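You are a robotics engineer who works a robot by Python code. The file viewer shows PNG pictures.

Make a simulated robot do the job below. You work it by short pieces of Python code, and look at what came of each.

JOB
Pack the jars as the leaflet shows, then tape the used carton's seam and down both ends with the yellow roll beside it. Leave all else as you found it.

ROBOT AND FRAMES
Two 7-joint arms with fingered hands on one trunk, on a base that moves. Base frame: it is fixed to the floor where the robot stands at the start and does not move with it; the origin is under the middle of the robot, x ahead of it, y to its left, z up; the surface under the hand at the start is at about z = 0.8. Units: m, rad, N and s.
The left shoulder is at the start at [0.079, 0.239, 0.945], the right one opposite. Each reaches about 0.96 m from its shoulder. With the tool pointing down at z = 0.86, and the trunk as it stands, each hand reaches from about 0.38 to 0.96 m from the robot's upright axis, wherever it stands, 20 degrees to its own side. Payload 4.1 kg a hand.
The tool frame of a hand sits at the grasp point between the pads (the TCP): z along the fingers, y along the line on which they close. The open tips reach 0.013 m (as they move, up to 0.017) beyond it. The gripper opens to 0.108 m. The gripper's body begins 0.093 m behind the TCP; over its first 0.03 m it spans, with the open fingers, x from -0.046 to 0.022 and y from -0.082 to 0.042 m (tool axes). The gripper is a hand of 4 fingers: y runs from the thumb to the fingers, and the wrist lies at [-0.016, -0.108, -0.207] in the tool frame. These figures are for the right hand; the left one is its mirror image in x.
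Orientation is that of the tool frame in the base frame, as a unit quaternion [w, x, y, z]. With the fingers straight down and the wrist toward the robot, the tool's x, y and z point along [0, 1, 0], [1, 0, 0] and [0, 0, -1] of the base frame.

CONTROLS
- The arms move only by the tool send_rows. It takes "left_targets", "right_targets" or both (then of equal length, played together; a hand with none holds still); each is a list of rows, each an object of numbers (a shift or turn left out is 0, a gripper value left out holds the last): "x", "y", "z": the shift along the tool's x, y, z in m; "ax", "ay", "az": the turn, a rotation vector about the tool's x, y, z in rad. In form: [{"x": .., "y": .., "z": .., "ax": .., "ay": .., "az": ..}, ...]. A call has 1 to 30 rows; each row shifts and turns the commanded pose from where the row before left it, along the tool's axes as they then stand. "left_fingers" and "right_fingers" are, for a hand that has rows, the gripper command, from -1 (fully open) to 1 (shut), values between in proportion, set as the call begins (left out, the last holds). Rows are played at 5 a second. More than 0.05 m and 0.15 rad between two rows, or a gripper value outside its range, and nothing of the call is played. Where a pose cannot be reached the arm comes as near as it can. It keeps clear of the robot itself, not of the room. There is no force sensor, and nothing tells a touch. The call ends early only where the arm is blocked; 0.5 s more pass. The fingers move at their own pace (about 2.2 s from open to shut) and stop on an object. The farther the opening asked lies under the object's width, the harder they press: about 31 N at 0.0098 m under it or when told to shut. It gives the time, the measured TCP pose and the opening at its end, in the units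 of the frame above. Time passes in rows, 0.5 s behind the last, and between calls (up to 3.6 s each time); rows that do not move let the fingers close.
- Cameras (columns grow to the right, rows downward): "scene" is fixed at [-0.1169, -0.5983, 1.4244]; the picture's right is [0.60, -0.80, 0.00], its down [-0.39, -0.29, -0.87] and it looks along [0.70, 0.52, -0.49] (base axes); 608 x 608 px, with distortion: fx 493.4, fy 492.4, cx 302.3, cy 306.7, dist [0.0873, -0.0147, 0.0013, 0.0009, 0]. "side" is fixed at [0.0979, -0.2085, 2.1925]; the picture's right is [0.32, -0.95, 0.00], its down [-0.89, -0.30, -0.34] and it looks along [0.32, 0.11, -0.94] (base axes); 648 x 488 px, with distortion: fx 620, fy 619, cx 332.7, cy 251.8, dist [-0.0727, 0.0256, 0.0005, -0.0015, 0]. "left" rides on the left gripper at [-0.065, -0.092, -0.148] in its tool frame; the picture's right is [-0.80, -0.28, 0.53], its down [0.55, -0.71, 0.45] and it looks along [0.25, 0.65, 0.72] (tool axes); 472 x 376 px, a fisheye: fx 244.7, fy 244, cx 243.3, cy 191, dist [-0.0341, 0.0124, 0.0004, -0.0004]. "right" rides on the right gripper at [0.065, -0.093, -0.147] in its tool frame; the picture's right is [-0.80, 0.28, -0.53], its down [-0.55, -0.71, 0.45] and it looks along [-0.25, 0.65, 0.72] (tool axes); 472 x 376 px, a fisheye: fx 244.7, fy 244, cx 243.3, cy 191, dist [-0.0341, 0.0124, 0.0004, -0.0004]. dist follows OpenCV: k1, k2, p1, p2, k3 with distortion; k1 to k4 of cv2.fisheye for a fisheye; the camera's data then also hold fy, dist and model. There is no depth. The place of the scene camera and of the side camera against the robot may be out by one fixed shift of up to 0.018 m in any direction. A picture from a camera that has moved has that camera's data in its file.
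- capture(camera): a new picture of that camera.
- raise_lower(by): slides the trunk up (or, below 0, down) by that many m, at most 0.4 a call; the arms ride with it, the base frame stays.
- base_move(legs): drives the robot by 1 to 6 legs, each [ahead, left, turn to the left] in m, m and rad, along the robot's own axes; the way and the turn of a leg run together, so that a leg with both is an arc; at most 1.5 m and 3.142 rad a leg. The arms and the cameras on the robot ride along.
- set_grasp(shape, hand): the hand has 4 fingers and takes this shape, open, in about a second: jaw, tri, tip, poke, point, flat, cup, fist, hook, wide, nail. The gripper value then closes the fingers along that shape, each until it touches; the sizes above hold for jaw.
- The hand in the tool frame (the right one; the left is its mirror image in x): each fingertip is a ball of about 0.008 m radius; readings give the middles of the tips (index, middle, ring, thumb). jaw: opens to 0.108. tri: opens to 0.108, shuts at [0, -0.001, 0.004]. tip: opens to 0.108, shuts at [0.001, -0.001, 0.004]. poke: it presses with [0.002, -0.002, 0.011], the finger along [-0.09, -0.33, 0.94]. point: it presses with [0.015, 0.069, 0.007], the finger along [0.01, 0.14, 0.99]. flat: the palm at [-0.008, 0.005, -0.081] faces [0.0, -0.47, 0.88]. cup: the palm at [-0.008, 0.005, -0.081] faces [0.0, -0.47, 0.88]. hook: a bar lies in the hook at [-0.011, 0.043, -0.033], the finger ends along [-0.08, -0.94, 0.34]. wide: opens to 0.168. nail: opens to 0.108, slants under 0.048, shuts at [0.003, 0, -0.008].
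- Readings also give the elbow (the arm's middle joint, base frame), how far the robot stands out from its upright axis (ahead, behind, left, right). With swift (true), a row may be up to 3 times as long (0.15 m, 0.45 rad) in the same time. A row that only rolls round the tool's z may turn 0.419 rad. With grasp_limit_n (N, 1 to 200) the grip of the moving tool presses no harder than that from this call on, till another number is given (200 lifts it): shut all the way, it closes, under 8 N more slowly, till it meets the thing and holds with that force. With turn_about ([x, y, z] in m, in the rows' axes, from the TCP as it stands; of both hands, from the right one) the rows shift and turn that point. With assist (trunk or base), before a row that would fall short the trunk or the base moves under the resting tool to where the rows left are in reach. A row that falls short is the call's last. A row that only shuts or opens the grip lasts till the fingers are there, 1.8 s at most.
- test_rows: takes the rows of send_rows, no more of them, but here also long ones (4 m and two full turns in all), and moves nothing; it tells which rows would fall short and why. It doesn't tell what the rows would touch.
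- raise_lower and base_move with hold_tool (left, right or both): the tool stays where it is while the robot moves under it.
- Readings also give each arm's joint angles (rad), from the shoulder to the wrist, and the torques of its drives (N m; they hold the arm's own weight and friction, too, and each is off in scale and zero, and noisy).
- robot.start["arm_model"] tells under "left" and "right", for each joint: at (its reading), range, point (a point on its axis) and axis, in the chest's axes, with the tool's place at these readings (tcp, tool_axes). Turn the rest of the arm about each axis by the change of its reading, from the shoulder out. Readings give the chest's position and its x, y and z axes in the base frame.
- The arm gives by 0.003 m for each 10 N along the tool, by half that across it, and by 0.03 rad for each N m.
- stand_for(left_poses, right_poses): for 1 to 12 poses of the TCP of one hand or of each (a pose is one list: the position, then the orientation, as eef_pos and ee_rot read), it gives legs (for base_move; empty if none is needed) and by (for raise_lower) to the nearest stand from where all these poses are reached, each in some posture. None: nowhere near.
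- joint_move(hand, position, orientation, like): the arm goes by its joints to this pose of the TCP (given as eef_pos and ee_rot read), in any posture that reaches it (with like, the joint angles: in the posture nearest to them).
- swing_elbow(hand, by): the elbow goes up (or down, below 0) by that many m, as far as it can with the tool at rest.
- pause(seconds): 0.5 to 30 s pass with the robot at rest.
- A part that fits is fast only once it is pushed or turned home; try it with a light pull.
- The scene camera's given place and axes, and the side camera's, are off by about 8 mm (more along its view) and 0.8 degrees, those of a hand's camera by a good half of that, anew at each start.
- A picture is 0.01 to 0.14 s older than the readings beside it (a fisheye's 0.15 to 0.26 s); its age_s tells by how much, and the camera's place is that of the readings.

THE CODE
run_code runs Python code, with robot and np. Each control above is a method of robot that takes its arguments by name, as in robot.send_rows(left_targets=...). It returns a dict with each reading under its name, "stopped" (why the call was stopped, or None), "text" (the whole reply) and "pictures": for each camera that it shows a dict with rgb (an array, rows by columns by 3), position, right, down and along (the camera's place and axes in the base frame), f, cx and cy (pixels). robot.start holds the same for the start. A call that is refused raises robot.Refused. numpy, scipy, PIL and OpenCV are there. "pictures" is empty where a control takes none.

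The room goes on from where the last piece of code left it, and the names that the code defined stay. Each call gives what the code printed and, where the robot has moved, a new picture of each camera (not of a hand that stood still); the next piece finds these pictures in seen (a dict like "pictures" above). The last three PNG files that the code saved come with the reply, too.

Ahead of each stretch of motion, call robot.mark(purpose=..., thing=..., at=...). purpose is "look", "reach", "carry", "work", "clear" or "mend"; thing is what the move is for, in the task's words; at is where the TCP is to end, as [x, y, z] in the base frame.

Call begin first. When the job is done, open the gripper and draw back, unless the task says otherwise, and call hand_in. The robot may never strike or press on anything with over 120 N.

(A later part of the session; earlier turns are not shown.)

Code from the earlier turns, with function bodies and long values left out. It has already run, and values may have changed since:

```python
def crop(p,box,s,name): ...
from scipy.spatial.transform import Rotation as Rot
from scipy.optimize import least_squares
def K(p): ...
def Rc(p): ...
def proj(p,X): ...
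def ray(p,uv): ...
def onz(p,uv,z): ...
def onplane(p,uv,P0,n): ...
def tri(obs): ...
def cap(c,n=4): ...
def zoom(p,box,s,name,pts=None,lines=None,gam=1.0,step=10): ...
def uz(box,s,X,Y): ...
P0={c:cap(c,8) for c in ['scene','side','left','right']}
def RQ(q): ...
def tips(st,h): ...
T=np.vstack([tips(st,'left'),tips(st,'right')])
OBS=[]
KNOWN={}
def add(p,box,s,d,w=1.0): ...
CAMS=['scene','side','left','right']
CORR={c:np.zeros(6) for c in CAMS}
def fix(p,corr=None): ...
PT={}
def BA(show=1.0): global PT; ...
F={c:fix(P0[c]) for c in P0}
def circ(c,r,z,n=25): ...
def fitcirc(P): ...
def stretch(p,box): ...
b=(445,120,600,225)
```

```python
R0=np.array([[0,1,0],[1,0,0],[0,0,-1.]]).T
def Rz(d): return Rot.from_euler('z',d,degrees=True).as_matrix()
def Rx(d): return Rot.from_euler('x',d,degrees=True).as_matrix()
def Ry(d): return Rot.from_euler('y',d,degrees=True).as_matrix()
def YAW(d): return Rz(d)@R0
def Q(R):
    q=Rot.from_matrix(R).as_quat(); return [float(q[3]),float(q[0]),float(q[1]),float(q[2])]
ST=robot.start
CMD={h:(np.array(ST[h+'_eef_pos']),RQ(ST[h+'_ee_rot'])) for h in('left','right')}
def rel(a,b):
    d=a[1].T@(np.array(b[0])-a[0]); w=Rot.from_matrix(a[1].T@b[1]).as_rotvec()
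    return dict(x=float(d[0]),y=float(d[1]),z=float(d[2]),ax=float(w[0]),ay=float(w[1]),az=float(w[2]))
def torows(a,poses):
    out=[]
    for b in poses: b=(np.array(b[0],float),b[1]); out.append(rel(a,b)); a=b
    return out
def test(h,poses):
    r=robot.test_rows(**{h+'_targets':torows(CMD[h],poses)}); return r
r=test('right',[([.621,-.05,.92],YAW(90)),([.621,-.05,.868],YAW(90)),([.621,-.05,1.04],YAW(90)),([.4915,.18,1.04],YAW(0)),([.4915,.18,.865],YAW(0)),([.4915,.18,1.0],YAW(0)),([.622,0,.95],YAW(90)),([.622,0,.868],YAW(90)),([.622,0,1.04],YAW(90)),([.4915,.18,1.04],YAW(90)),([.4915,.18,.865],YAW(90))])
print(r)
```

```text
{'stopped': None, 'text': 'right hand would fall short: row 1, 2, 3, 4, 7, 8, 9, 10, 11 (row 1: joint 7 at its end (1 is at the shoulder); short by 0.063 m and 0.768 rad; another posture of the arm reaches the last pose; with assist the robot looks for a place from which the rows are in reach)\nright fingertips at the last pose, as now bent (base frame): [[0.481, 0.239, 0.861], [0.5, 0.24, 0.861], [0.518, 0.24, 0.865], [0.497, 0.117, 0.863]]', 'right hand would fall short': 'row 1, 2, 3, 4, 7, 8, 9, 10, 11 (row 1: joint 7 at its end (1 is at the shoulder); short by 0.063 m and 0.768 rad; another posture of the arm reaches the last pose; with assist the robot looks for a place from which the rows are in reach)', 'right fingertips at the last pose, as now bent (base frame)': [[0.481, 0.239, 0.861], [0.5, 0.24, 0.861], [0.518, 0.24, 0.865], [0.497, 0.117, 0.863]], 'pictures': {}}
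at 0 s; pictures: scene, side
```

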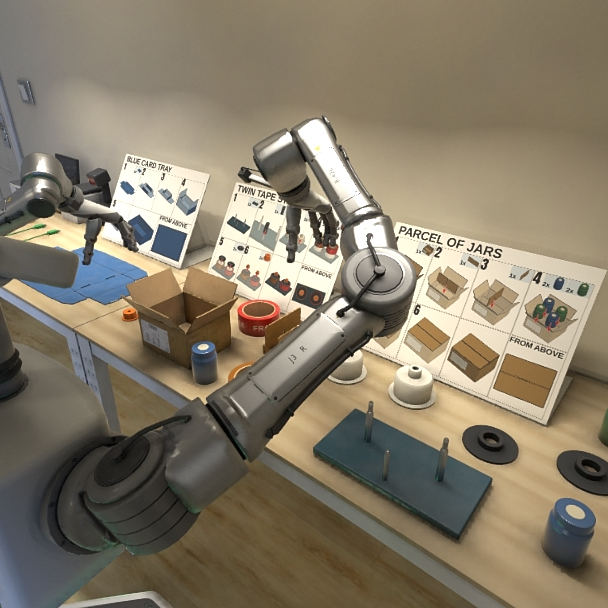

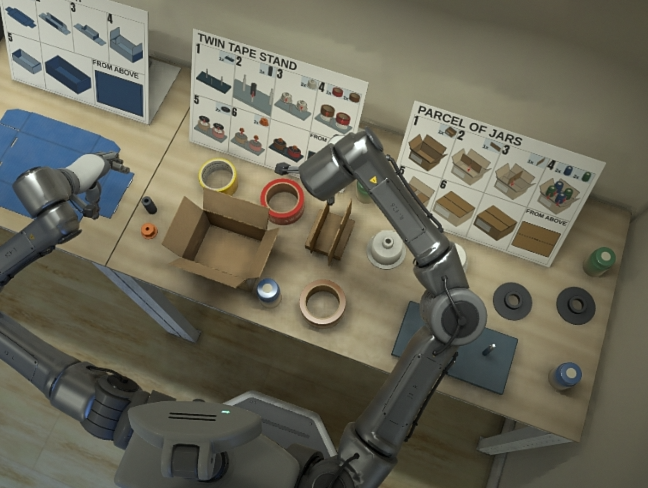

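```python
AM=robot.start['arm_model']
def chest(st): return np.array(st['chest position']),np.array(st['chest axes']).T
def FK(h,q,ch=None):
    m=AM[h]; R=np.eye(3); t=np.zeros(3); pts=[];axs=[]
    for i in range(7):
        a=np.array(m['axis'][i]); a=a/np.linalg.norm(a); p=np.array(m['point'][i])
        pts.append(R@p+t); axs.append(R@a)
        Ri=Rot.from_rotvec(a*(q[i]-m['at'][i])).as_matrix()
        t=R@(p-Ri@p)+t; R=R@Ri
    tcp=R@np.array(m['tcp'])+t; Rt=R@np.array(m['tool_axes']).T
    cp,cR=ch if ch is not None else chest(ST)
    return cR@tcp+cp,cR@Rt,np.array(pts)@cR.T+cp,np.array(axs)@cR.T
for h in('left','right'):
    f=FK(h,ST[h+'_joint angles']); print(f[0],ST[h+'_eef_pos'],ST[h+'_elbow']); print(f[1]); print(f[2]); print((f[2]-f[0])@f[1], f[3]@f[1])
LIM=np.array(AM['right']['range'])
def IK(h,p,R,q0,ch=None,it=60,cen=0.0):
    q=np.array(q0,float)
    for k in range(it):
        P,Rr,pts,axs=FK(h,q,ch)
        e=np.concatenate([np.array(p)-P,0.3*Rot.from_matrix(R@Rr.T).as_rotvec()])
        if np.linalg.norm(e)<2e-4 and (cen==0 or k>25): break
        J=np.vstack([np.cross(axs,P-pts).T,0.3*axs.T])
        Ji=J.T@np.linalg.inv(J@J.T+1e-4*np.eye(6))
        dq=Ji@e
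        if cen and k<25:
            u=(q-LIM.mean(1))/(np.ptp(LIM,axis=1)/2)
            dq+=(np.eye(7)-Ji@J)@(-cen*u**3)
        dq*=min(1,0.3/np.abs(dq).max())
        q=np.clip(q+dq,LIM[:,0]+.02,LIM[:,1]-.02)
    return q,np.linalg.norm(e)
def margin(q): return np.min(np.minimum(q-LIM[:,0],LIM[:,1]-q))
rng=np.random.default_rng(0)
def sols(h,p,R,ch=None,n=25):
    out=[]
    for i in range(n):
        q,e=IK(h,p,R,rng.uniform(LIM[:,0],LIM[:,1]),ch,cen=.3)
        if e<1e-3 and all(np.abs(q-o).max()>.5 for o in out): out.append(q)
    return out
cp,cR=chest(ST)
for dz in (0,.15,.3):
  print('dz',dz)
  for p,y in [([.621,-.05,.868],90),([.621,-.05,.868],-90),([.4915,.18,.865],0),([.4915,.18,.865],90)]:
    for q in sols('right',p,YAW(y),(cp+[0,0,dz],cR),12): print(p,y,q.round(2),round(margin(q),2),FK('right',q,(cp+[0,0,dz],cR))[2][3].round(2))
```

```text
[0.4997 0.4478 0.9563] [0.5019, 0.4486, 0.9541] [0.1528, 0.6151, 0.9659]
[[ 0.0005  1.      0.0052]
 [ 1.     -0.0004  0.0005]
 [ 0.0005  0.0052 -1.    ]]
[[0.0699 0.1658 0.9427]
 [0.0787 0.2388 0.9446]
 [0.0938 0.3527 0.9446]
 [0.1537 0.6151 0.9641]
 [0.2305 0.5671 1.0269]
 [0.3904 0.4639 1.1626]
 [0.4236 0.4639 1.1189]]
[[-0.2822 -0.4297  0.0113]
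 [-0.2092 -0.4209  0.0095]
 [-0.0953 -0.406   0.0095]
 [ 0.1671 -0.346  -0.0095]
 [ 0.1192 -0.2689 -0.0719]
 [ 0.0162 -0.1082 -0.2069]
 [ 0.0161 -0.0752 -0.163 ]] [[-0.9555 -0.0011  0.2951]
 [-0.1201  0.9148 -0.3858]
 [-0.9915 -0.1304 -0.0002]
 [-0.0786  0.5968  0.7986]
 [ 0.6734 -0.5588  0.484 ]
 [-0.7385 -0.5385  0.4058]
 [-0.     -0.6019 -0.7986]]
[ 0.6634 -0.027   1.0409] [0.6683, -0.0241, 1.0395] [0.4323, -0.3214, 1.1204]
[[-0.      1.      0.0027]
 [ 1.      0.0001  0.    ]
 [ 0.0001  0.0027 -1.    ]]
[[ 0.0699 -0.1655  0.9427]
 [ 0.0908 -0.2309  0.9693]
 [ 0.1913 -0.2675  1.011 ]
 [ 0.4317 -0.3239  1.1199]
 [ 0.501  -0.2591  1.1759]
 [ 0.5546 -0.0432  1.2476]
 [ 0.5879 -0.0432  1.2038]]
[[-0.1385 -0.5938  0.0965]
 [-0.2039 -0.5729  0.07  ]
 [-0.2405 -0.4723  0.0286]
 [-0.297  -0.2316 -0.0797]
 [-0.2321 -0.1621 -0.1355]
 [-0.0162 -0.1082 -0.207 ]
 [-0.0162 -0.0751 -0.1631]] [[-0.9554  0.0007 -0.2955]
 [-0.2839  0.2751  0.9186]
 [-0.3183  0.8766 -0.361 ]
 [-0.258  -0.4465 -0.8568]
 [ 0.7832  0.4226 -0.4561]
 [ 0.6157 -0.6293  0.4742]
 [ 0.      0.6019  0.7986]]
dz 0
[0.621, -0.05, 0.868] 90 [ 2.21 -0.34  2.22  1.33 -1.25 -1.92 -1.95] 0.06 [0.36 0.02 1.08]
[0.621, -0.05, 0.868] 90 [ 1.47  0.85 -1.12  1.34 -1.08  1.26  2.33] 0.67 [ 0.43 -0.41  0.99]
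[0.621, -0.05, 0.868] 90 [ 2.38  0.58 -2.5   1.44 -2.76 -0.89 -1.52] 0.06 [ 0.36 -0.24  1.25]
[0.621, -0.05, 0.868] 90 [ 1.11  0.33 -0.17  1.73  1.38 -1.99 -0.34] 0.02 [ 0.45 -0.28  0.82]
[0.621, -0.05, 0.868] 90 [ 1.53  0.91 -1.08  1.73  2.01 -1.17 -0.44] 0.79 [ 0.42 -0.42  1.02]
[0.621, -0.05, 0.868] 90 [ 1.85  0.93 -1.81  1.43 -0.54  0.95  2.05] 0.76 [ 0.41 -0.4   1.11]
[0.621, -0.05, 0.868] -90 [ 2.18  0.47 -1.91  1.55  2.07 -1.73  2.8 ] 0.21 [ 0.41 -0.2   1.19]
[0.621, -0.05, 0.868] -90 [ 2.08  0.47 -1.91  1.15 -1.24  1.84 -0.71] 0.17 [ 0.43 -0.21  1.15]
[0.4915, 0.18, 0.865] 0 [ 1.99  0.35 -1.42  1.99  1.32 -1.57  2.07] 0.44 [ 0.44 -0.17  1.12]
[0.4915, 0.18, 0.865] 90 [ 1.85  0.57 -1.36  1.89  1.8  -0.8   0.16] 0.62 [ 0.45 -0.27  1.1 ]
[0.4915, 0.18, 0.865] 90 [ 2.61  0.24 -2.3   1.55 -2.52 -0.61 -1.31] 0.27 [ 0.29 -0.09  1.27]
dz 0.15
[0.621, -0.05, 0.868] 90 [ 1.35  0.84 -1.35  1.39 -1.05  0.98  2.19] 0.81 [ 0.43 -0.42  1.09]
[0.621, -0.05, 0.868] 90 [ 1.09  0.73 -0.83  1.78  1.6  -1.28 -0.44] 0.73 [ 0.42 -0.41  1.  ]
[0.621, -0.05, 0.868] -90 [ 1.63  0.42 -1.49  1.19 -1.73  1.97 -0.55] 0.03 [ 0.47 -0.24  1.14]
[0.4915, 0.18, 0.865] 0 [ 2.08  0.17 -1.77  1.61 -1.79  1.17 -1.17] 0.57 [ 0.42 -0.1   1.27]
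[0.4915, 0.18, 0.865] 90 [ 1.34  0.41 -1.21  1.92  1.29 -1.03  0.19] 0.59 [ 0.47 -0.27  1.04]
[0.4915, 0.18, 0.865] 90 [ 1.96  0.41 -2.06  1.64 -0.41  0.27  2.26] 0.5 [ 0.45 -0.21  1.25]
[0.4915, 0.18, 0.865] 90 [ 1.16  0.26 -0.88  1.51 -1.83  1.28  2.84] 0.16 [ 0.45 -0.24  0.97]
[0.4915, 0.18, 0.865] 90 [ 2.05  0.38 -2.18  1.76  0.16  0.16  1.75] 0.38 [ 0.44 -0.19  1.28]
dz 0.3
[0.621, -0.05, 0.868] 90 [ 1.86  0.4  -2.48  1.32 -2.6  -0.58 -1.93] 0.08 [ 0.47 -0.22  1.35]
[0.621, -0.05, 0.868] 90 [ 1.21  0.73 -1.52  1.27 -1.    0.78  1.98] 1.03 [ 0.43 -0.4   1.17]
[0.621, -0.05, 0.868] 90 [ 1.71  0.6  -2.1   1.5   2.84 -0.41 -1.33] 0.02 [ 0.46 -0.31  1.33]
[0.621, -0.05, 0.868] 90 [ 1.62  0.66 -2.3   1.47  0.15  0.43  1.24] 0.27 [ 0.46 -0.34  1.3 ]
[0.621, -0.05, 0.868] 90 [ 0.83  0.56 -0.79  1.65  1.36 -1.25 -0.62] 0.76 [ 0.38 -0.38  1.04]
[0.621, -0.05, 0.868] -90 [ 1.35  0.3  -1.42  1.06 -2.02  1.89 -0.56] 0.11 [ 0.47 -0.23  1.18]
[0.4915, 0.18, 0.865] 0 [ 0.46 -0.29 -0.98  1.58 -0.37 -1.74  1.04] 0.12 [ 0.23 -0.09  0.92]
[0.4915, 0.18, 0.865] 0 [ 1.73  0.03 -1.79  1.5  -2.13  1.24 -1.1 ] 0.43 [ 0.45 -0.09  1.27]
[0.4915, 0.18, 0.865] 0 [ 1.35  0.11 -1.7   1.81  0.64 -1.59  2.12] 0.42 [ 0.45 -0.16  1.15]
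[0.4915, 0.18, 0.865] 90 [ 0.84  0.14 -0.82  1.39 -2.09  1.24  2.59] 0.41 [ 0.38 -0.23  1.  ]
[0.4915, 0.18, 0.865] 90 [ 2.02  0.01 -2.3   1.42 -2.33 -0.24 -1.85] 0.27 [ 0.42 -0.06  1.36]
[0.4915, 0.18, 0.865] 90 [ 0.99  0.27 -1.21  1.77  1.02 -1.05 -0.01] 0.67 [ 0.41 -0.26  1.05]
at 0 s; pictures: none, as the robot has not moved
```

```python
from scipy.spatial.transform import Slerp
def interp(a,b,t):
    return (a[0]+(b[0]-a[0])*t, a[1]@Rot.from_rotvec(Rot.from_matrix(a[1].T@b[1]).as_rotvec()*t).as_matrix())
def cost(a,b,v=.045,w=.135):
    return max(np.linalg.norm(b[0]-a[0])/v,Rot.from_matrix(a[1].T@b[1]).magnitude()/w)
def path(start,wps,n=None,blend=.04,ease=True):
    """wps: (p,R[,metres a row[,blend radius at this point]]); returns poses, one a row"""
    P=[(np.array(start[0],float),start[1])]+[(np.array(w[0],float),w[1]) for w in wps]
    V=[(w[2] if len(w)>2 and w[2] else .045) for w in wps]; B=[(w[3] if len(w)>3 else blend) for w in wps]
    D=[P[0]];DV=[]
    for i in range(len(wps)):
        a,b=P[i],P[i+1]; L=max(np.linalg.norm(b[0]-a[0]),1e-6)
        t0=0 if i==0 else min(.5,B[i-1]/L); t1=1 if i==len(wps)-1 else 1-min(.5,B[i]/L)
        for t in np.linspace(t0,t1,12)[1:]: D.append(interp(a,b,t)); DV.append(V[i])
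        if i<len(wps)-1:
            c=P[i+2]; L2=max(np.linalg.norm(c[0]-b[0]),1e-6); s=interp(a,b,t1); e=interp(b,c,min(.5,B[i]/L2))
            for t in np.linspace(0,1,11)[1:]:
                D.append(interp(interp(s,b,t),interp(b,e,t),t)); DV.append(V[i]*(1-t)+V[i+1]*t)
    S=np.concatenate([[0],np.cumsum([cost(D[i],D[i+1],DV[i])+1e-9 for i in range(len(DV))])])
    N=n or max(1,int(np.ceil(S[-1]+(1 if ease and S[-1]>1.5 else 0)-1e-6)))
    w=np.ones(N)
    if ease and N>2: w[0]=w[-1]=.5
    ss=np.cumsum(w)/w.sum()*S[-1]; out=[]
    for s in ss:
        i=min(np.searchsorted(S,s)-1,len(D)-2); i=max(i,0); out.append(interp(D[i],D[i+1],min(1,(s-S[i])/(S[i+1]-S[i]))))
    return out
def sim(h,wps,ch=None,q=None,start=None):
    q=np.array(ST[h+'_joint angles']) if q is None else q; a=start or FK(h,q,ch)[:2]
    for w in wps:
        m=9;emax=0;ey=[]
        for p,R in path(a,[w]):
            q,e=IK(h,p,R,q,ch,cen=.02); m=min(m,margin(q)); emax=max(emax,e); ey.append(FK(h,q,ch)[2][3])
        a=(np.array(w[0],float),w[1]); print(h,np.round(w[0],3),q.round(2),'margin %.2f err %.3f'%(m,emax),'elbow',ey[-1].round(2))
    return q
ch=(cp+[0,0,.15],cR)
sim('left',[([.621,-.05,1.0],YAW(-90)),([.621,-.05,.868],YAW(-90)),([.621,-.05,1.04],YAW(-90)),([.4915,.18,1.04],YAW(0)),([.4915,.18,.865],YAW(0)),([.4915,.18,1.0],YAW(0)),([.622,0,.868],YAW(-90)),([.4915,.18,.865],YAW(-90)),([.7555,-.0725,.87],YAW(-50)),([.46,.218,.875],YAW(-55)),([.43,.054,.87],YAW(-55)),([.523,.218,.875],YAW(-55))],ch)
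sim('right',[([.467,-.625,1.0],YAW(-40)),([.467,-.625,.87],YAW(-40)),([.46,.143,1.05],YAW(55)),([.46,.143,.875],YAW(55)),([.755,-.645,1.0],YAW(-30)),([.755,-.645,.87],YAW(-30)),([.523,.143,1.05],YAW(55)),([.523,.143,.875],YAW(55))],ch)
print(onz(F['side'],(505,460),0),onz(F['side'],(515,425),0.05),onz(F['side'],(631,220),.802))
```

```text
left [ 0.621 -0.05   1.   ] [ 1.43  0.62 -0.91  1.66  1.73 -1.28 -0.26] margin 0.23 err 0.000 elbow [0.46 0.34 1.11]
left [ 0.621 -0.05   0.868] [ 1.25  0.59 -1.02  1.69  1.58 -1.13 -0.32] margin 0.75 err 0.000 elbow [0.45 0.34 1.03]
left [ 0.621 -0.05   1.04 ] [ 1.5   0.63 -0.89  1.62  1.79 -1.32 -0.26] margin 0.69 err 0.000 elbow [0.46 0.33 1.14]
left [0.492 0.18  1.04 ] [ 1.48  1.31 -1.01  2.49  1.31 -1.59  1.62] margin 0.02 err 0.046 elbow [0.32 0.53 1.2 ]
left [0.492 0.18  0.865] [ 0.72  0.94 -0.84  2.49  0.61 -1.84  1.41] margin 0.02 err 0.070 elbow [0.31 0.5  0.94]
left [0.492 0.18  1.   ] [ 1.02  0.99 -0.58  2.49  1.12 -1.99  1.5 ] margin 0.02 err 0.053 elbow [0.36 0.5  1.04]
left [0.622 0.    0.868] [ 1.23  0.7  -1.03  1.74  1.64 -1.12 -0.38] margin 0.02 err 0.041 elbow [0.44 0.39 1.04]
left [0.492 0.18  0.865] [ 0.94  1.25 -0.86  2.26  1.78 -1.05 -0.45] margin 0.25 err 0.000 elbow [0.29 0.56 1.07]
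left [ 0.756 -0.072  0.87 ] [ 1.34  0.42 -1.11  1.32  1.2  -1.03  0.28] margin 0.28 err 0.000 elbow [0.47 0.27 1.04]
left [0.46  0.218 0.875] [ 0.77  1.49 -0.87  2.49  1.24 -0.87  0.38] margin 0.02 err 0.031 elbow [0.22 0.6  1.1 ]
left [0.43  0.054 0.87 ] [ 0.81  0.82 -0.87  2.49  0.89 -1.47  0.74] margin 0.02 err 0.066 elbow [0.35 0.47 0.94]
left [0.523 0.218 0.875] [ 0.69  1.25 -0.64  2.35  1.33 -1.09  0.22] margin 0.02 err 0.050 elbow [0.25 0.57 1.03]
right [ 0.467 -0.625  1.   ] [ 1.22  2.08 -1.28  1.78 -1.67  1.03 -2.32] margin 0.38 err 0.000 elbow [ 0.04 -0.59  1.24]
right [ 0.467 -0.625  0.87 ] [ 0.92  1.99 -1.28  1.82 -1.88  0.76 -2.06] margin 0.49 err 0.000 elbow [ 0.08 -0.6   1.23]
right [0.46  0.143 1.05 ] [ 1.85  0.62 -1.23  1.79 -1.6   1.1  -2.43] margin 0.17 err 0.000 elbow [ 0.45 -0.28  1.26]
right [0.46  0.143 0.875] [ 1.74  0.52 -1.51  1.88 -1.96  0.87 -2.17] margin 0.60 err 0.000 elbow [ 0.47 -0.26  1.19]
right [ 0.755 -0.645  1.   ] [ 1.44  1.27 -1.34  0.62 -1.55  1.05 -2.93] margin 0.07 err 0.000 elbow [ 0.33 -0.53  1.17]
right [ 0.755 -0.645  0.87 ] [ 1.22  1.23 -1.33  0.67 -1.54  0.84 -2.87] margin 0.09 err 0.000 elbow [ 0.33 -0.53  1.11]
right [0.523 0.143 1.05 ] [ 1.83  0.61 -1.28  1.61 -1.53  1.05 -2.63] margin 0.19 err 0.000 elbow [ 0.45 -0.29  1.25]
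right [0.523 0.143 0.875] [ 1.69  0.53 -1.52  1.69 -1.83  0.8  -2.43] margin 0.39 err 0.000 elbow [ 0.47 -0.27  1.18]
[ 0.3453 -0.7535  0.    ] [ 0.4609 -0.745   0.05  ] [ 0.909  -0.7165  0.802 ]
at 0 s; pictures: none, as the robot has not moved
```

```python
for dz in (.12,.2):
    ch=(cp+[0,0,dz],cR)
    q,e=IK('right',[.621,-.05,1.12],YAW(90),[1.5,.8,-1.1,1.7,1.8,-1.2,-.44],ch,cen=.1); print(dz,q,e)
    sim('right',[([.621,-.05,.868],YAW(90)),([.621,-.05,1.04],YAW(90)),([.4915,.18,1.04],YAW(0)),([.4915,.18,.865],YAW(0)),([.4915,.18,1.0],YAW(0)),([.622,0,.868],YAW(90)),([.4915,.18,1.04],YAW(90)),([.4915,.18,.865],YAW(90)),([.43,.054,.87],YAW(55)),([.523,.218,.875],YAW(55)),([.7555,-.0725,.87],YAW(55)),([.46,.218,.875],YAW(55)),
     ([.467,-.625,1.0],YAW(0)),([.467,-.625,.87],YAW(0)),([.46,.143,1.05],YAW(55)),([.46,.143,.875],YAW(55)),([.755,-.645,1.0],YAW(0)),([.755,-.645,.87],YAW(0)),([.523,.143,1.05],YAW(55)),([.523,.143,.875],YAW(55))],ch,q)
```

```text
0.12 [ 1.6353  0.8389 -0.8403  1.5425  2.042  -1.4689 -0.3729] 1.317438055032844e-07
right [ 0.621 -0.05   0.868] [ 1.23  0.81 -0.97  1.79  1.73 -1.17 -0.43] margin 0.56 err 0.000 elbow [ 0.42 -0.42  1.03]
right [ 0.621 -0.05   1.04 ] [ 1.48  0.84 -0.83  1.68  1.94 -1.39 -0.36] margin 0.62 err 0.000 elbow [ 0.43 -0.4   1.12]
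right [0.492 0.18  1.04 ] [ 2.08  0.39 -1.36  1.94  1.43 -1.58  2.  ] margin 0.42 err 0.000 elbow [ 0.42 -0.18  1.28]
right [0.492 0.18  0.865] [ 1.86  0.26 -1.61  2.01  1.11 -1.49  2.21] margin 0.46 err 0.000 elbow [ 0.46 -0.15  1.18]
right [0.492 0.18  1.   ] [ 2.05  0.37 -1.43  1.98  1.37 -1.53  2.06] margin 0.47 err 0.000 elbow [ 0.43 -0.17  1.26]
right [0.622 0.    0.868] [ 1.39  0.77 -1.17  1.75  1.79 -1.01 -0.39] margin 0.40 err 0.000 elbow [ 0.44 -0.39  1.07]
right [0.492 0.18  1.04 ] [ 1.69  0.49 -1.02  1.84  1.71 -1.15  0.18] margin 0.64 err 0.000 elbow [ 0.47 -0.26  1.16]
right [0.492 0.18  0.865] [ 1.44  0.44 -1.23  1.93  1.37 -0.99  0.22] margin 0.58 err 0.000 elbow [ 0.47 -0.27  1.05]
right [0.43  0.054 0.87 ] [ 1.33  0.72 -1.29  2.48  0.86 -1.28  1.14] margin 0.03 err 0.000 elbow [ 0.45 -0.38  1.04]
right [0.523 0.218 0.875] [ 1.52  0.34 -1.33  1.88  0.98 -1.13  1.01] margin 0.09 err 0.000 elbow [ 0.48 -0.22  1.07]
right [ 0.756 -0.072  0.87 ] [ 1.34  0.75 -1.13  1.48  1.49 -0.99  0.02] margin 0.62 err 0.000 elbow [ 0.44 -0.39  1.06]
right [0.46  0.218 0.875] [ 1.49  0.31 -1.32  2.04  0.9  -1.26  1.15] margin 0.47 err 0.000 elbow [ 0.47 -0.22  1.05]
right [ 0.467 -0.625  1.   ] [-0.27  1.48  0.72  1.92  1.51 -1.4   0.23] margin 0.02 err 0.091 elbow [ 0.05 -0.62  1.05]
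right [ 0.467 -0.625  0.87 ] [-0.33  1.32  0.52  1.99  1.31 -1.21  0.22] margin 0.52 err 0.000 elbow [ 0.03 -0.61  0.98]
right [0.46  0.143 1.05 ] [ 1.73  0.58 -1.05  2.16  1.36 -1.32  1.06] margin 0.02 err 0.063 elbow [ 0.46 -0.29  1.18]
right [0.46  0.143 0.875] [ 1.49  0.52 -1.37  2.23  0.9  -1.19  1.18] margin 0.28 err 0.000 elbow [ 0.47 -0.29  1.07]
right [ 0.755 -0.645  1.   ] [ 1.35  1.21 -0.94  0.78  1.54 -1.2  -0.15] margin 0.14 err 0.000 elbow [ 0.34 -0.52  1.13]
right [ 0.755 -0.645  0.87 ] [ 1.07  1.19 -0.84  0.91  1.49 -1.02 -0.1 ] margin 0.79 err 0.000 elbow [ 0.33 -0.54  1.06]
right [0.523 0.143 1.05 ] [ 1.74  0.6  -1.11  1.99  1.39 -1.23  0.89] margin 0.33 err 0.000 elbow [ 0.46 -0.29  1.19]
right [0.523 0.143 0.875] [ 1.48  0.53 -1.34  2.07  0.98 -1.11  1.  ] margin 0.44 err 0.000 elbow [ 0.47 -0.3   1.07]
0.2 [ 1.5079  0.8597 -0.8878  1.6745  1.9694 -1.3489 -0.3786] 1.0361838019156637e-07
right [ 0.621 -0.05   0.868] [ 1.12  0.77 -1.02  1.76  1.63 -1.09 -0.49] margin 0.68 err 0.000 elbow [ 0.41 -0.42  1.07]
right [ 0.621 -0.05   1.04 ] [ 1.35  0.83 -0.88  1.76  1.84 -1.29 -0.38] margin 0.72 err 0.000 elbow [ 0.43 -0.42  1.16]
right [0.492 0.18  1.04 ] [ 1.9   0.32 -1.4   2.    1.24 -1.63  2.08] margin 0.37 err 0.000 elbow [ 0.45 -0.17  1.29]
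right [0.492 0.18  0.865] [ 1.66  0.19 -1.67  1.96  0.91 -1.54  2.22] margin 0.41 err 0.000 elbow [ 0.47 -0.15  1.17]
right [0.492 0.18  1.   ] [ 1.87  0.3  -1.47  2.01  1.18 -1.59  2.13] margin 0.41 err 0.000 elbow [ 0.46 -0.17  1.27]
right [0.622 0.    0.868] [ 1.33  0.74 -1.3   1.72  1.73 -0.88 -0.44] margin 0.40 err 0.000 elbow [ 0.44 -0.39  1.12]
right [0.492 0.18  1.04 ] [ 1.59  0.48 -1.12  1.91  1.56 -1.06  0.21] margin 0.59 err 0.000 elbow [ 0.47 -0.27  1.19]
right [0.492 0.18  0.865] [ 1.32  0.4  -1.32  1.89  1.23 -0.92  0.2 ] margin 0.58 err 0.000 elbow [ 0.46 -0.27  1.08]
right [0.43  0.054 0.87 ] [ 1.1   0.64 -1.35  2.42  0.64 -1.3   1.04] margin 0.10 err 0.000 elbow [ 0.42 -0.38  1.03]
right [0.523 0.218 0.875] [ 1.32  0.28 -1.35  1.83  0.8  -1.14  0.96] margin 0.15 err 0.000 elbow [ 0.46 -0.22  1.06]
right [ 0.756 -0.072  0.87 ] [ 1.23  0.7  -1.15  1.44  1.4  -0.91 -0.01] margin 0.67 err 0.000 elbow [ 0.44 -0.38  1.09]
right [0.46  0.218 0.875] [ 1.28  0.25 -1.36  1.99  0.71 -1.27  1.07] margin 0.52 err 0.000 elbow [ 0.46 -0.22  1.04]
right [ 0.467 -0.625  1.   ] [ 0.48  2.19 -0.87  2.01  1.94 -0.44  0.12] margin 0.02 err 0.094 elbow [ 0.05 -0.57  1.35]
right [ 0.467 -0.625  0.87 ] [ 0.29  2.   -1.01  2.    1.18 -0.17  0.69] margin 0.41 err 0.000 elbow [ 0.09 -0.6   1.28]
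right [0.46  0.143 1.05 ] [ 1.52  0.5  -1.08  2.22  1.13 -1.39  1.07] margin 0.02 err 0.082 elbow [ 0.47 -0.28  1.17]
right [0.46  0.143 0.875] [ 1.29  0.46 -1.42  2.18  0.7  -1.21  1.12] margin 0.28 err 0.000 elbow [ 0.46 -0.29  1.07]
right [ 0.755 -0.645  1.   ] [ 1.18  1.22 -0.91  0.89  1.54 -1.07 -0.1 ] margin 0.17 err 0.000 elbow [ 0.33 -0.54  1.17]
right [ 0.755 -0.645  0.87 ] [ 0.97  1.12 -0.81  0.86  1.47 -0.91 -0.14] margin 0.82 err 0.000 elbow [ 0.33 -0.53  1.1 ]
right [0.523 0.143 1.05 ] [ 1.58  0.56 -1.16  2.05  1.19 -1.23  0.93] margin 0.30 err 0.000 elbow [ 0.47 -0.29  1.2 ]
right [0.523 0.143 0.875] [ 1.31  0.48 -1.39  2.02  0.8  -1.09  0.98] margin 0.44 err 0.000 elbow [ 0.46 -0.3   1.08]
at 0 s; pictures: none, as the robot has not moved
```

```python
ch=(cp+[0,0,.15],cR)
qa=np.array(ST['right_joint angles'])
qb,e=IK('right',[.60,-.05,1.08],YAW(90),[1.5,.8,-1.0,1.7,1.8,-1.2,-.44],ch,cen=.1); print(qb)
for t in np.linspace(0,1,11):
    f=FK('right',qa+(qb-qa)*t,ch); print(round(t,1),f[0],f[1][:,2].round(2),f[2][3].round(2))
```

```text
[ 1.5047  0.8864 -0.8609  1.7481  1.9752 -1.3498 -0.321 ]
0.0 [ 0.6634 -0.027   1.1909] [ 0.  0. -1.] [ 0.43 -0.32  1.27]
0.1 [0.6026 0.0705 1.2175] [-0.2   0.45 -0.87] [ 0.43 -0.33  1.26]
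0.2 [0.5402 0.1307 1.2969] [-0.44  0.77 -0.47] [ 0.43 -0.34  1.25]
0.3 [0.5144 0.1407 1.4055] [-0.52  0.85  0.1 ] [ 0.44 -0.35  1.24]
0.4 [0.546  0.1084 1.5014] [-0.31  0.72  0.62] [ 0.44 -0.36  1.23]
0.5 [0.6267 0.0563 1.5432] [0.15 0.48 0.86] [ 0.43 -0.37  1.22]
0.6 [0.7215 0.0095 1.5095] [0.65 0.27 0.71] [ 0.43 -0.38  1.21]
0.7 [ 0.7856 -0.0174  1.4089] [0.96 0.17 0.22] [ 0.43 -0.39  1.2 ]
0.8 [ 0.7858 -0.0258  1.2759] [ 0.92  0.14 -0.37] [ 0.43 -0.4   1.19]
0.9 [ 0.7163 -0.0306  1.1546] [ 0.54  0.11 -0.84] [ 0.43 -0.41  1.18]
1.0 [ 0.6  -0.05  1.08] [ 0.  0. -1.] [ 0.42 -0.42  1.17]
at 0 s; pictures: none, as the robot has not moved
```

```python
def upd(r,sync=()):
    global ST
    ST={**ST,**{k:v for k,v in r.items() if k not in('pictures',)}}
    for h in sync: CMD[h]=(np.array(ST[h+'_eef_pos']),RQ(ST[h+'_ee_rot']))
    return r
def brief(h):
    R=RQ(ST[h+'_ee_rot']); e=Rot.from_matrix(R@CMD[h][1].T).as_rotvec()
    print(h,'t',ST['time_s'],'pos',ST[h+'_eef_pos'],'err mm',((np.array(ST[h+'_eef_pos'])-CMD[h][0])*1e3).round(1),'rot err deg',np.degrees(e).round(1),'w',ST[h+'_grip_width'],'q',ST[h+'_joint angles'],'elbow',ST[h+'_elbow'],'stopped',ST['stopped'])
robot.mark(purpose='reach',thing='long divider',at=[.64,-.05,.868])
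upd(robot.raise_lower(by=.15),('left','right'))
upd(robot.set_grasp(shape='tri',hand='right'))
print(ST['right_fingertips'])
try:
    r=upd(robot.joint_move(hand='right',position=[.62,-.05,1.06],orientation=Q(YAW(90)),like=[1.45,.85,-.9,1.72,1.92,-1.32,-.35]),('right',))
    print(r['text'])
except robot.Refused as e: print('refused',e)
```

```text
[[0.0094, 0.0612, 0.0043], [-0.0098, 0.0614, 0.0039], [-0.0277, -0.0088, -0.0545], [-0.0068, -0.0612, 0.002]]
time_s: 8.7
left_eef_pos: [0.5039, 0.4503, 1.103]
left_ee_rot: [0.0, 0.707, 0.707, -0.001]
left_grip_width: 0.1074
left_shape: jaw
left_fingertips: [[-0.0096, 0.0605, 0.0043], [0.0102, 0.062, 0.004], [0.0285, 0.0628, -0.0002], [0.0069, -0.0617, 0.003]]
left_joint angles: [0.421, 1.546, 0.251, 2.206, 1.513, -1.623, 0.738]
left_joint torques: [8.49, 18.73, 7.79, -2.13, -1.05, 0.56, 0.12]
left_elbow: [0.1531, 0.6157, 1.1128]
right_eef_pos: [0.6195, -0.0494, 1.0591]
right_ee_rot: [0.0, 0.0, 1.0, -0.001]
right_grip_width: 0.1054
right_shape: tri
right_fingertips: [[0.0094, 0.0612, 0.0043], [-0.0098, 0.0614, 0.0039], [-0.0266, -0.0082, -0.0584], [-0.0068, -0.0612, 0.002]]
right_joint angles: [1.487, 0.867, -0.881, 1.71, 1.953, -1.34, -0.365]
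right_joint torques: [20.17, 4.57, 11.33, -1.07, -0.49, 0.88, 0.0]
right_elbow: [0.4277, -0.413, 1.1564]
trunk travel left (down, up): [-0.6, 0.34]
robot x, y, heading: [-0.0035, 0.001, 0.004]
stands out: [0.682, 0.289, 0.691, 0.489]
chest position: [0.0045, 0.0017, 1.0924]
chest axes: [[1.0, 0.0, -0.0037], [0.0, 1.0, -0.0013], [0.0037, 0.0013, 1.0]]
at 9 s; pictures: scene, right, left, side
```

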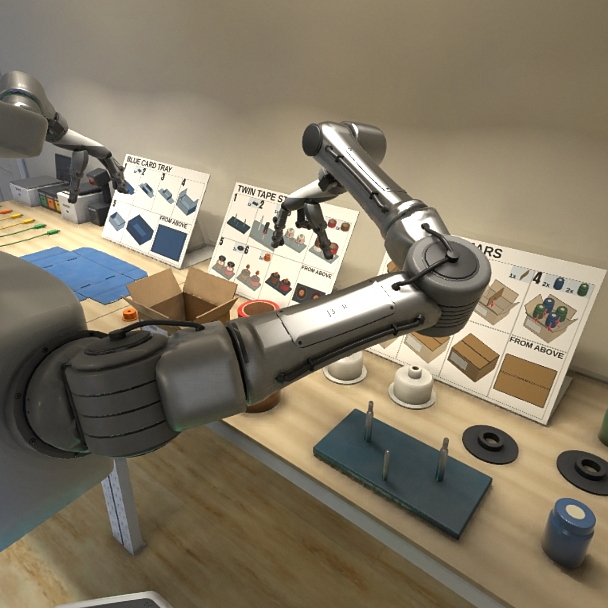

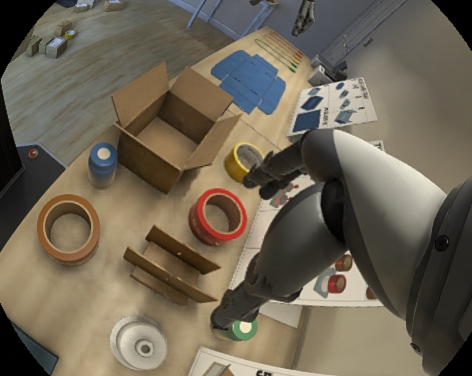

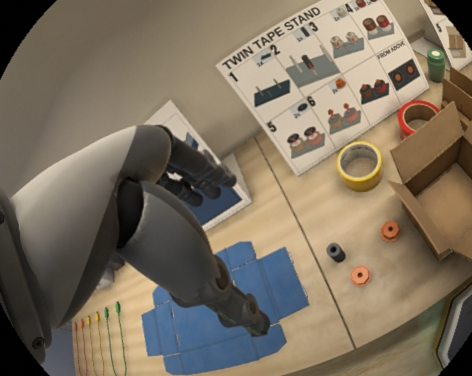

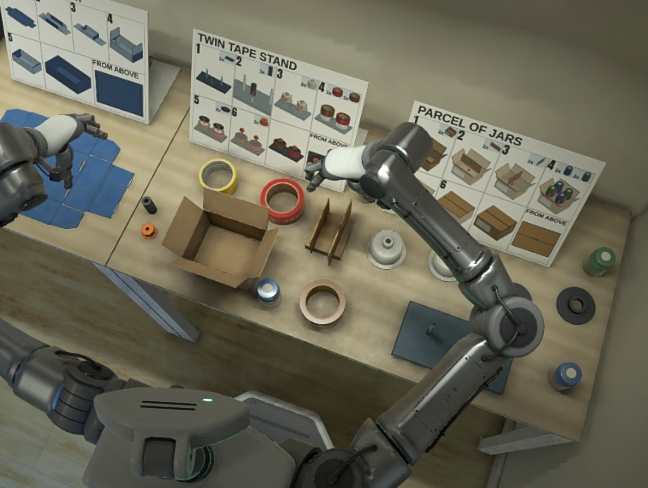

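```python
def C(c,n=3):
    p=cap(c,n); p['cam']=c; return p
P1={c:C(c) for c in CAMS}
allp=np.array([v for k,v in PT.items()])
zoom(fix(P1['right']),(105,210,265,376),7,'a.png',pts=allp,gam=.8)
zoom(fix(P1['right']),(80,50,280,210),6.5,'b.png',pts=allp,gam=.8)
zoom(fix(P1['left']),(310,30,472,290),4.6,'c.png',pts=allp,gam=.8)
```

```text
at 9 s; pictures: a.png, b.png, c.png
```

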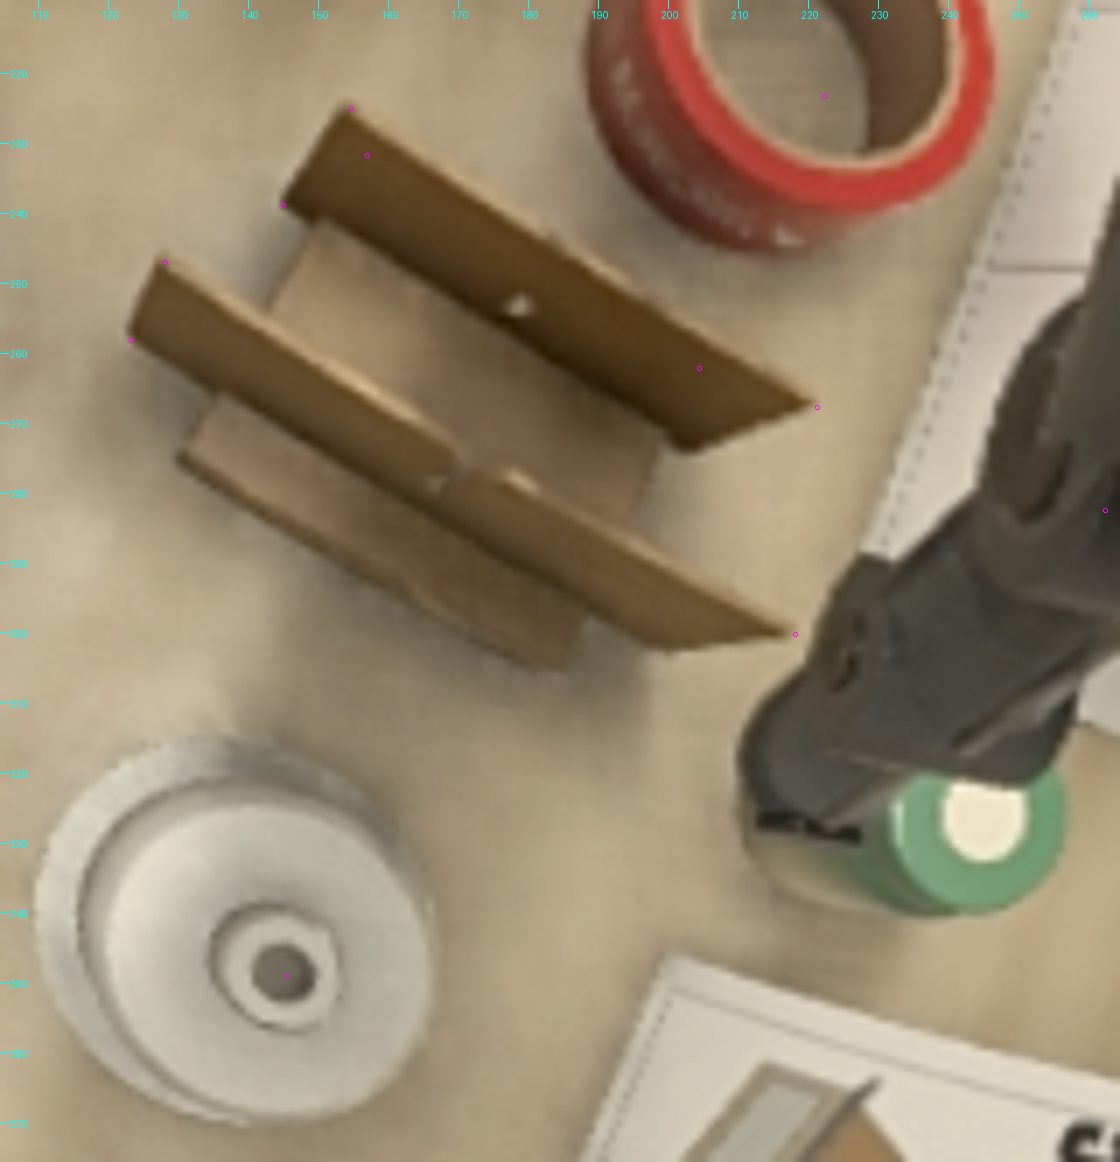

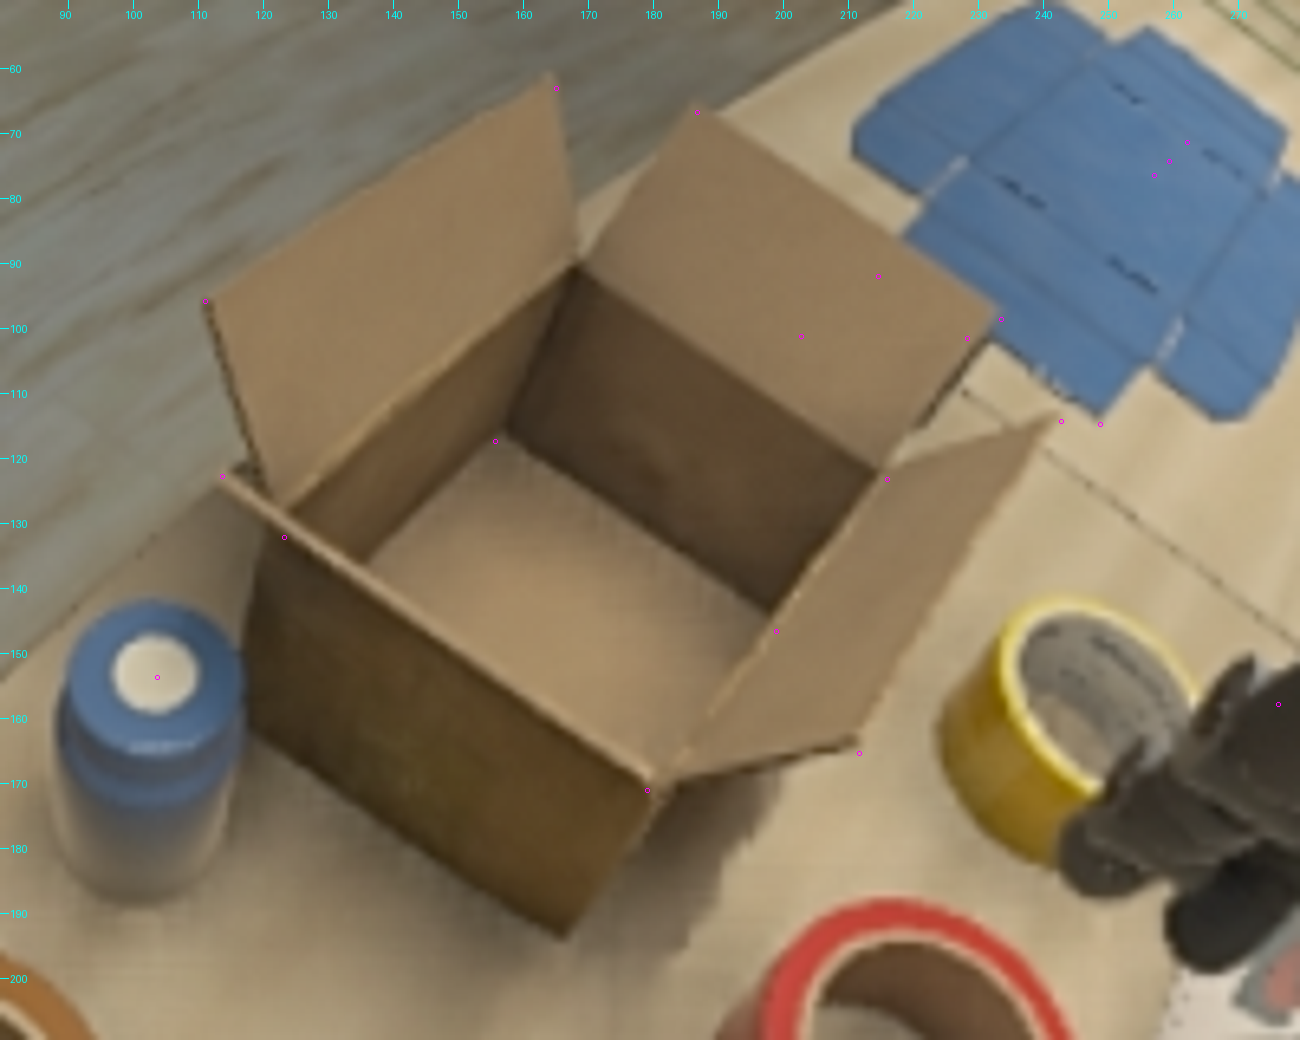

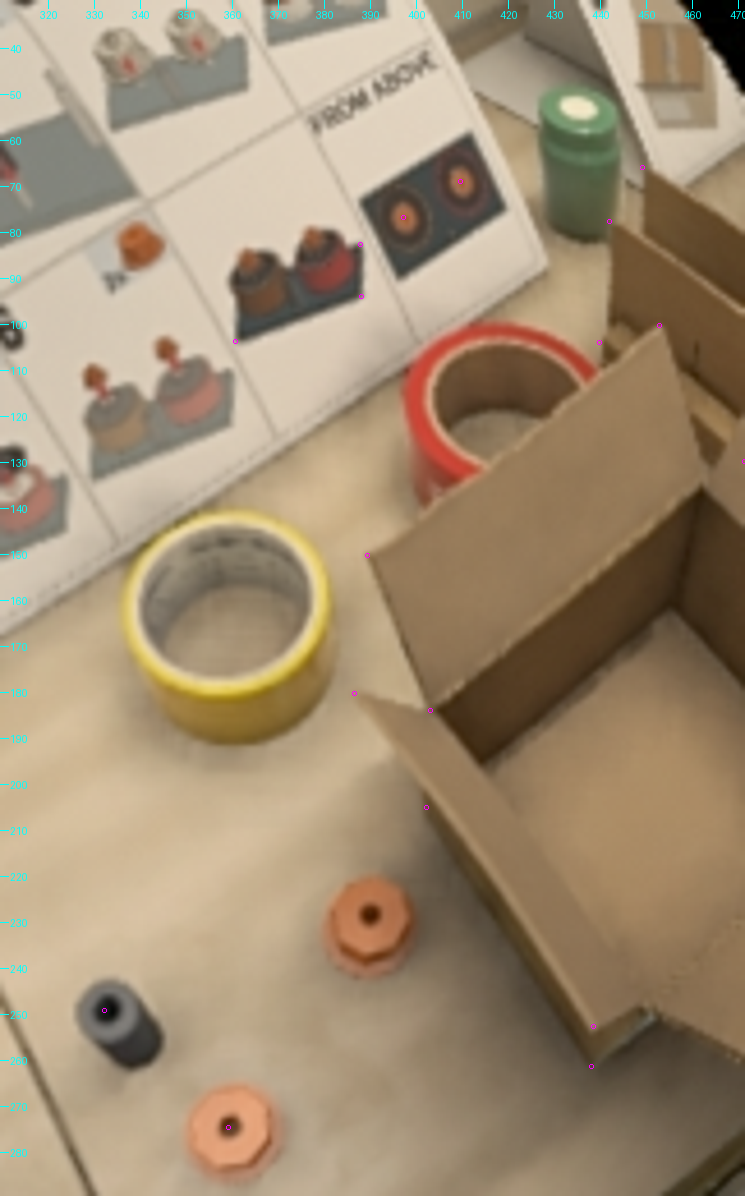

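```python
add(P1['right'],(105,210),7,dict(StN=(348,103),SbN=(282,203),StF=(817,404),LtN=(163,257),LbN=(127,336),LtF=(797,634),hub1=(283,973),g1=(984,819),pBL=(672,950)))
add(P1['right'],(80,50),6.5,dict(NfL=(553,72),NfR=(206,300),LfN=(696,100),LfF=(1000,312),FfL=(1057,410),FfR=(860,740),RfN=(220,474),RfF=(655,787),b1=(155,674),sh1=(1100,418),ibNL=(507,430),bFR=(566,940)))
add(P1['left'],(310,30),4.6,dict(cL=(404,217),cR=(461,182),s7l=(236,342),s7f=(363,296),g1=(576,108),LtF=(645,167),StF=(614,223),FfL=(368,556),FfR=(661,326),LfF=(355,692),LfN=(594,1026),bNL=(592,1064),spacer=(107,1010),nut=(229,1127),nut2=(370,914),twBR=(548,266),ibFR=(673,612)))
add(P0['right'],(40,180),4.5,dict(g1=(847,266),twBR=(622,281),pBL=(845,437)))
add(P0['left'],(300,10),5,dict(nut2=(450,902)))
add(P0['scene'],(115,255),8,dict(bFR=(926,712)))
BA()
for n in ['FfL','FfR','LfF','LfN','NfL','NfR','RfF','RfN','tFL','tNR','bNL','bFR','ibFL','LtF','LtN','LbN','StF','StN','SbN','rFL','rNL','b1','b2','g1','g2','nut2','pBL','twBR']: print(n,PT[n])
F={c:fix(P0[c]) for c in P0}; F1={c:fix(P1[c]) for c in P1}
print('ibNL',onz(F1['right'],uz((80,50),6.5,507,430),.805),'ibFR',onz(F1['left'],uz((310,30),4.6,673,612),.805))
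b=PT['b2']
L=[circ(b,.0215,b[2]),circ(b,.0215,b[2]-.012),circ(b,.0245,b[2]-.02),circ(b,.0245,.802)]
zoom(F['scene'],(530,485,608,580),11,'a.png',lines=L,gam=.8)
b=PT['b1']
L=[circ(b,.0215,b[2]),circ(b,.0215,b[2]-.012),circ(b,.0245,b[2]-.02),circ(b,.0245,.802)]
zoom(F1['right'],(75,130,135,200),14,'b.png',lines=L,gam=.8)
```

```text
rms 0.29867928621130657
   side Li [0.2 1.2]
   side Rt [-0.5 -1.4]
   scene RfF [ 1.  -0.3]
   scene Lt [0.3 1. ]
   scene Li [0.1 1.3]
   scene Ri [0.4 1. ]
   left Lm [-1.3 -0.4]
   right Ri [ 0.5 -1.2]
   right Rm [ 0.5 -1.3]
   right Rr [1.  0.1]
scene [ 0.0073 -0.0022 -0.0206 -0.011   0.001   0.0147]
side [ 0.0029 -0.0047  0.0036 -0.0012 -0.0007  0.0058]
left [ 0.0058 -0.0008  0.0067  0.0088 -0.003  -0.0034]
right [ 0.0029 -0.0014 -0.0021  0.0026  0.0027  0.0008]
FfL [0.5829 0.2588 0.9481]
FfR [0.5841 0.1021 0.9473]
LfF [0.5503 0.2912 0.9446]
LfN [0.43   0.2917 0.945 ]
NfL [0.3929 0.2591 0.9458]
NfR [0.3917 0.1029 0.9457]
RfF [0.55   0.0652 0.9394]
RfN [0.4297 0.0661 0.9423]
tFL [0.5523 0.2576 0.8914]
tNR [0.4304 0.1034 0.8891]
bNL [0.4263 0.2587 0.8029]
bFR [0.5529 0.1042 0.8025]
ibFL [0.552  0.2566 0.8069]
LtF [ 0.6953 -0.0516  0.8807]
LtN [ 0.5453 -0.0482  0.8827]
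LbN [ 0.5453 -0.0487  0.8076]
StF [ 0.6815 -0.0009  0.8796]
StN [0.5615 0.0017 0.8831]
SbN [0.5611 0.0009 0.81  ]
rFL [0.6718 0.0184 0.8176]
rNL [0.5723 0.0206 0.8214]
b1 [0.4291 0.0536 0.8786]
b2 [ 0.4659 -0.6257  0.8782]
g1 [ 0.7557 -0.073   0.8765]
g2 [ 0.7533 -0.6464  0.8791]
nut2 [0.5265 0.3042 0.8199]
pBL [ 0.7261 -0.1235  0.8079]
twBR [ 0.7386 -0.0175  0.8043]
ibNL [0.4287 0.2625 0.805 ] ibFR [0.5493 0.1032 0.805 ]
at 9 s; pictures: a.png, b.png
```

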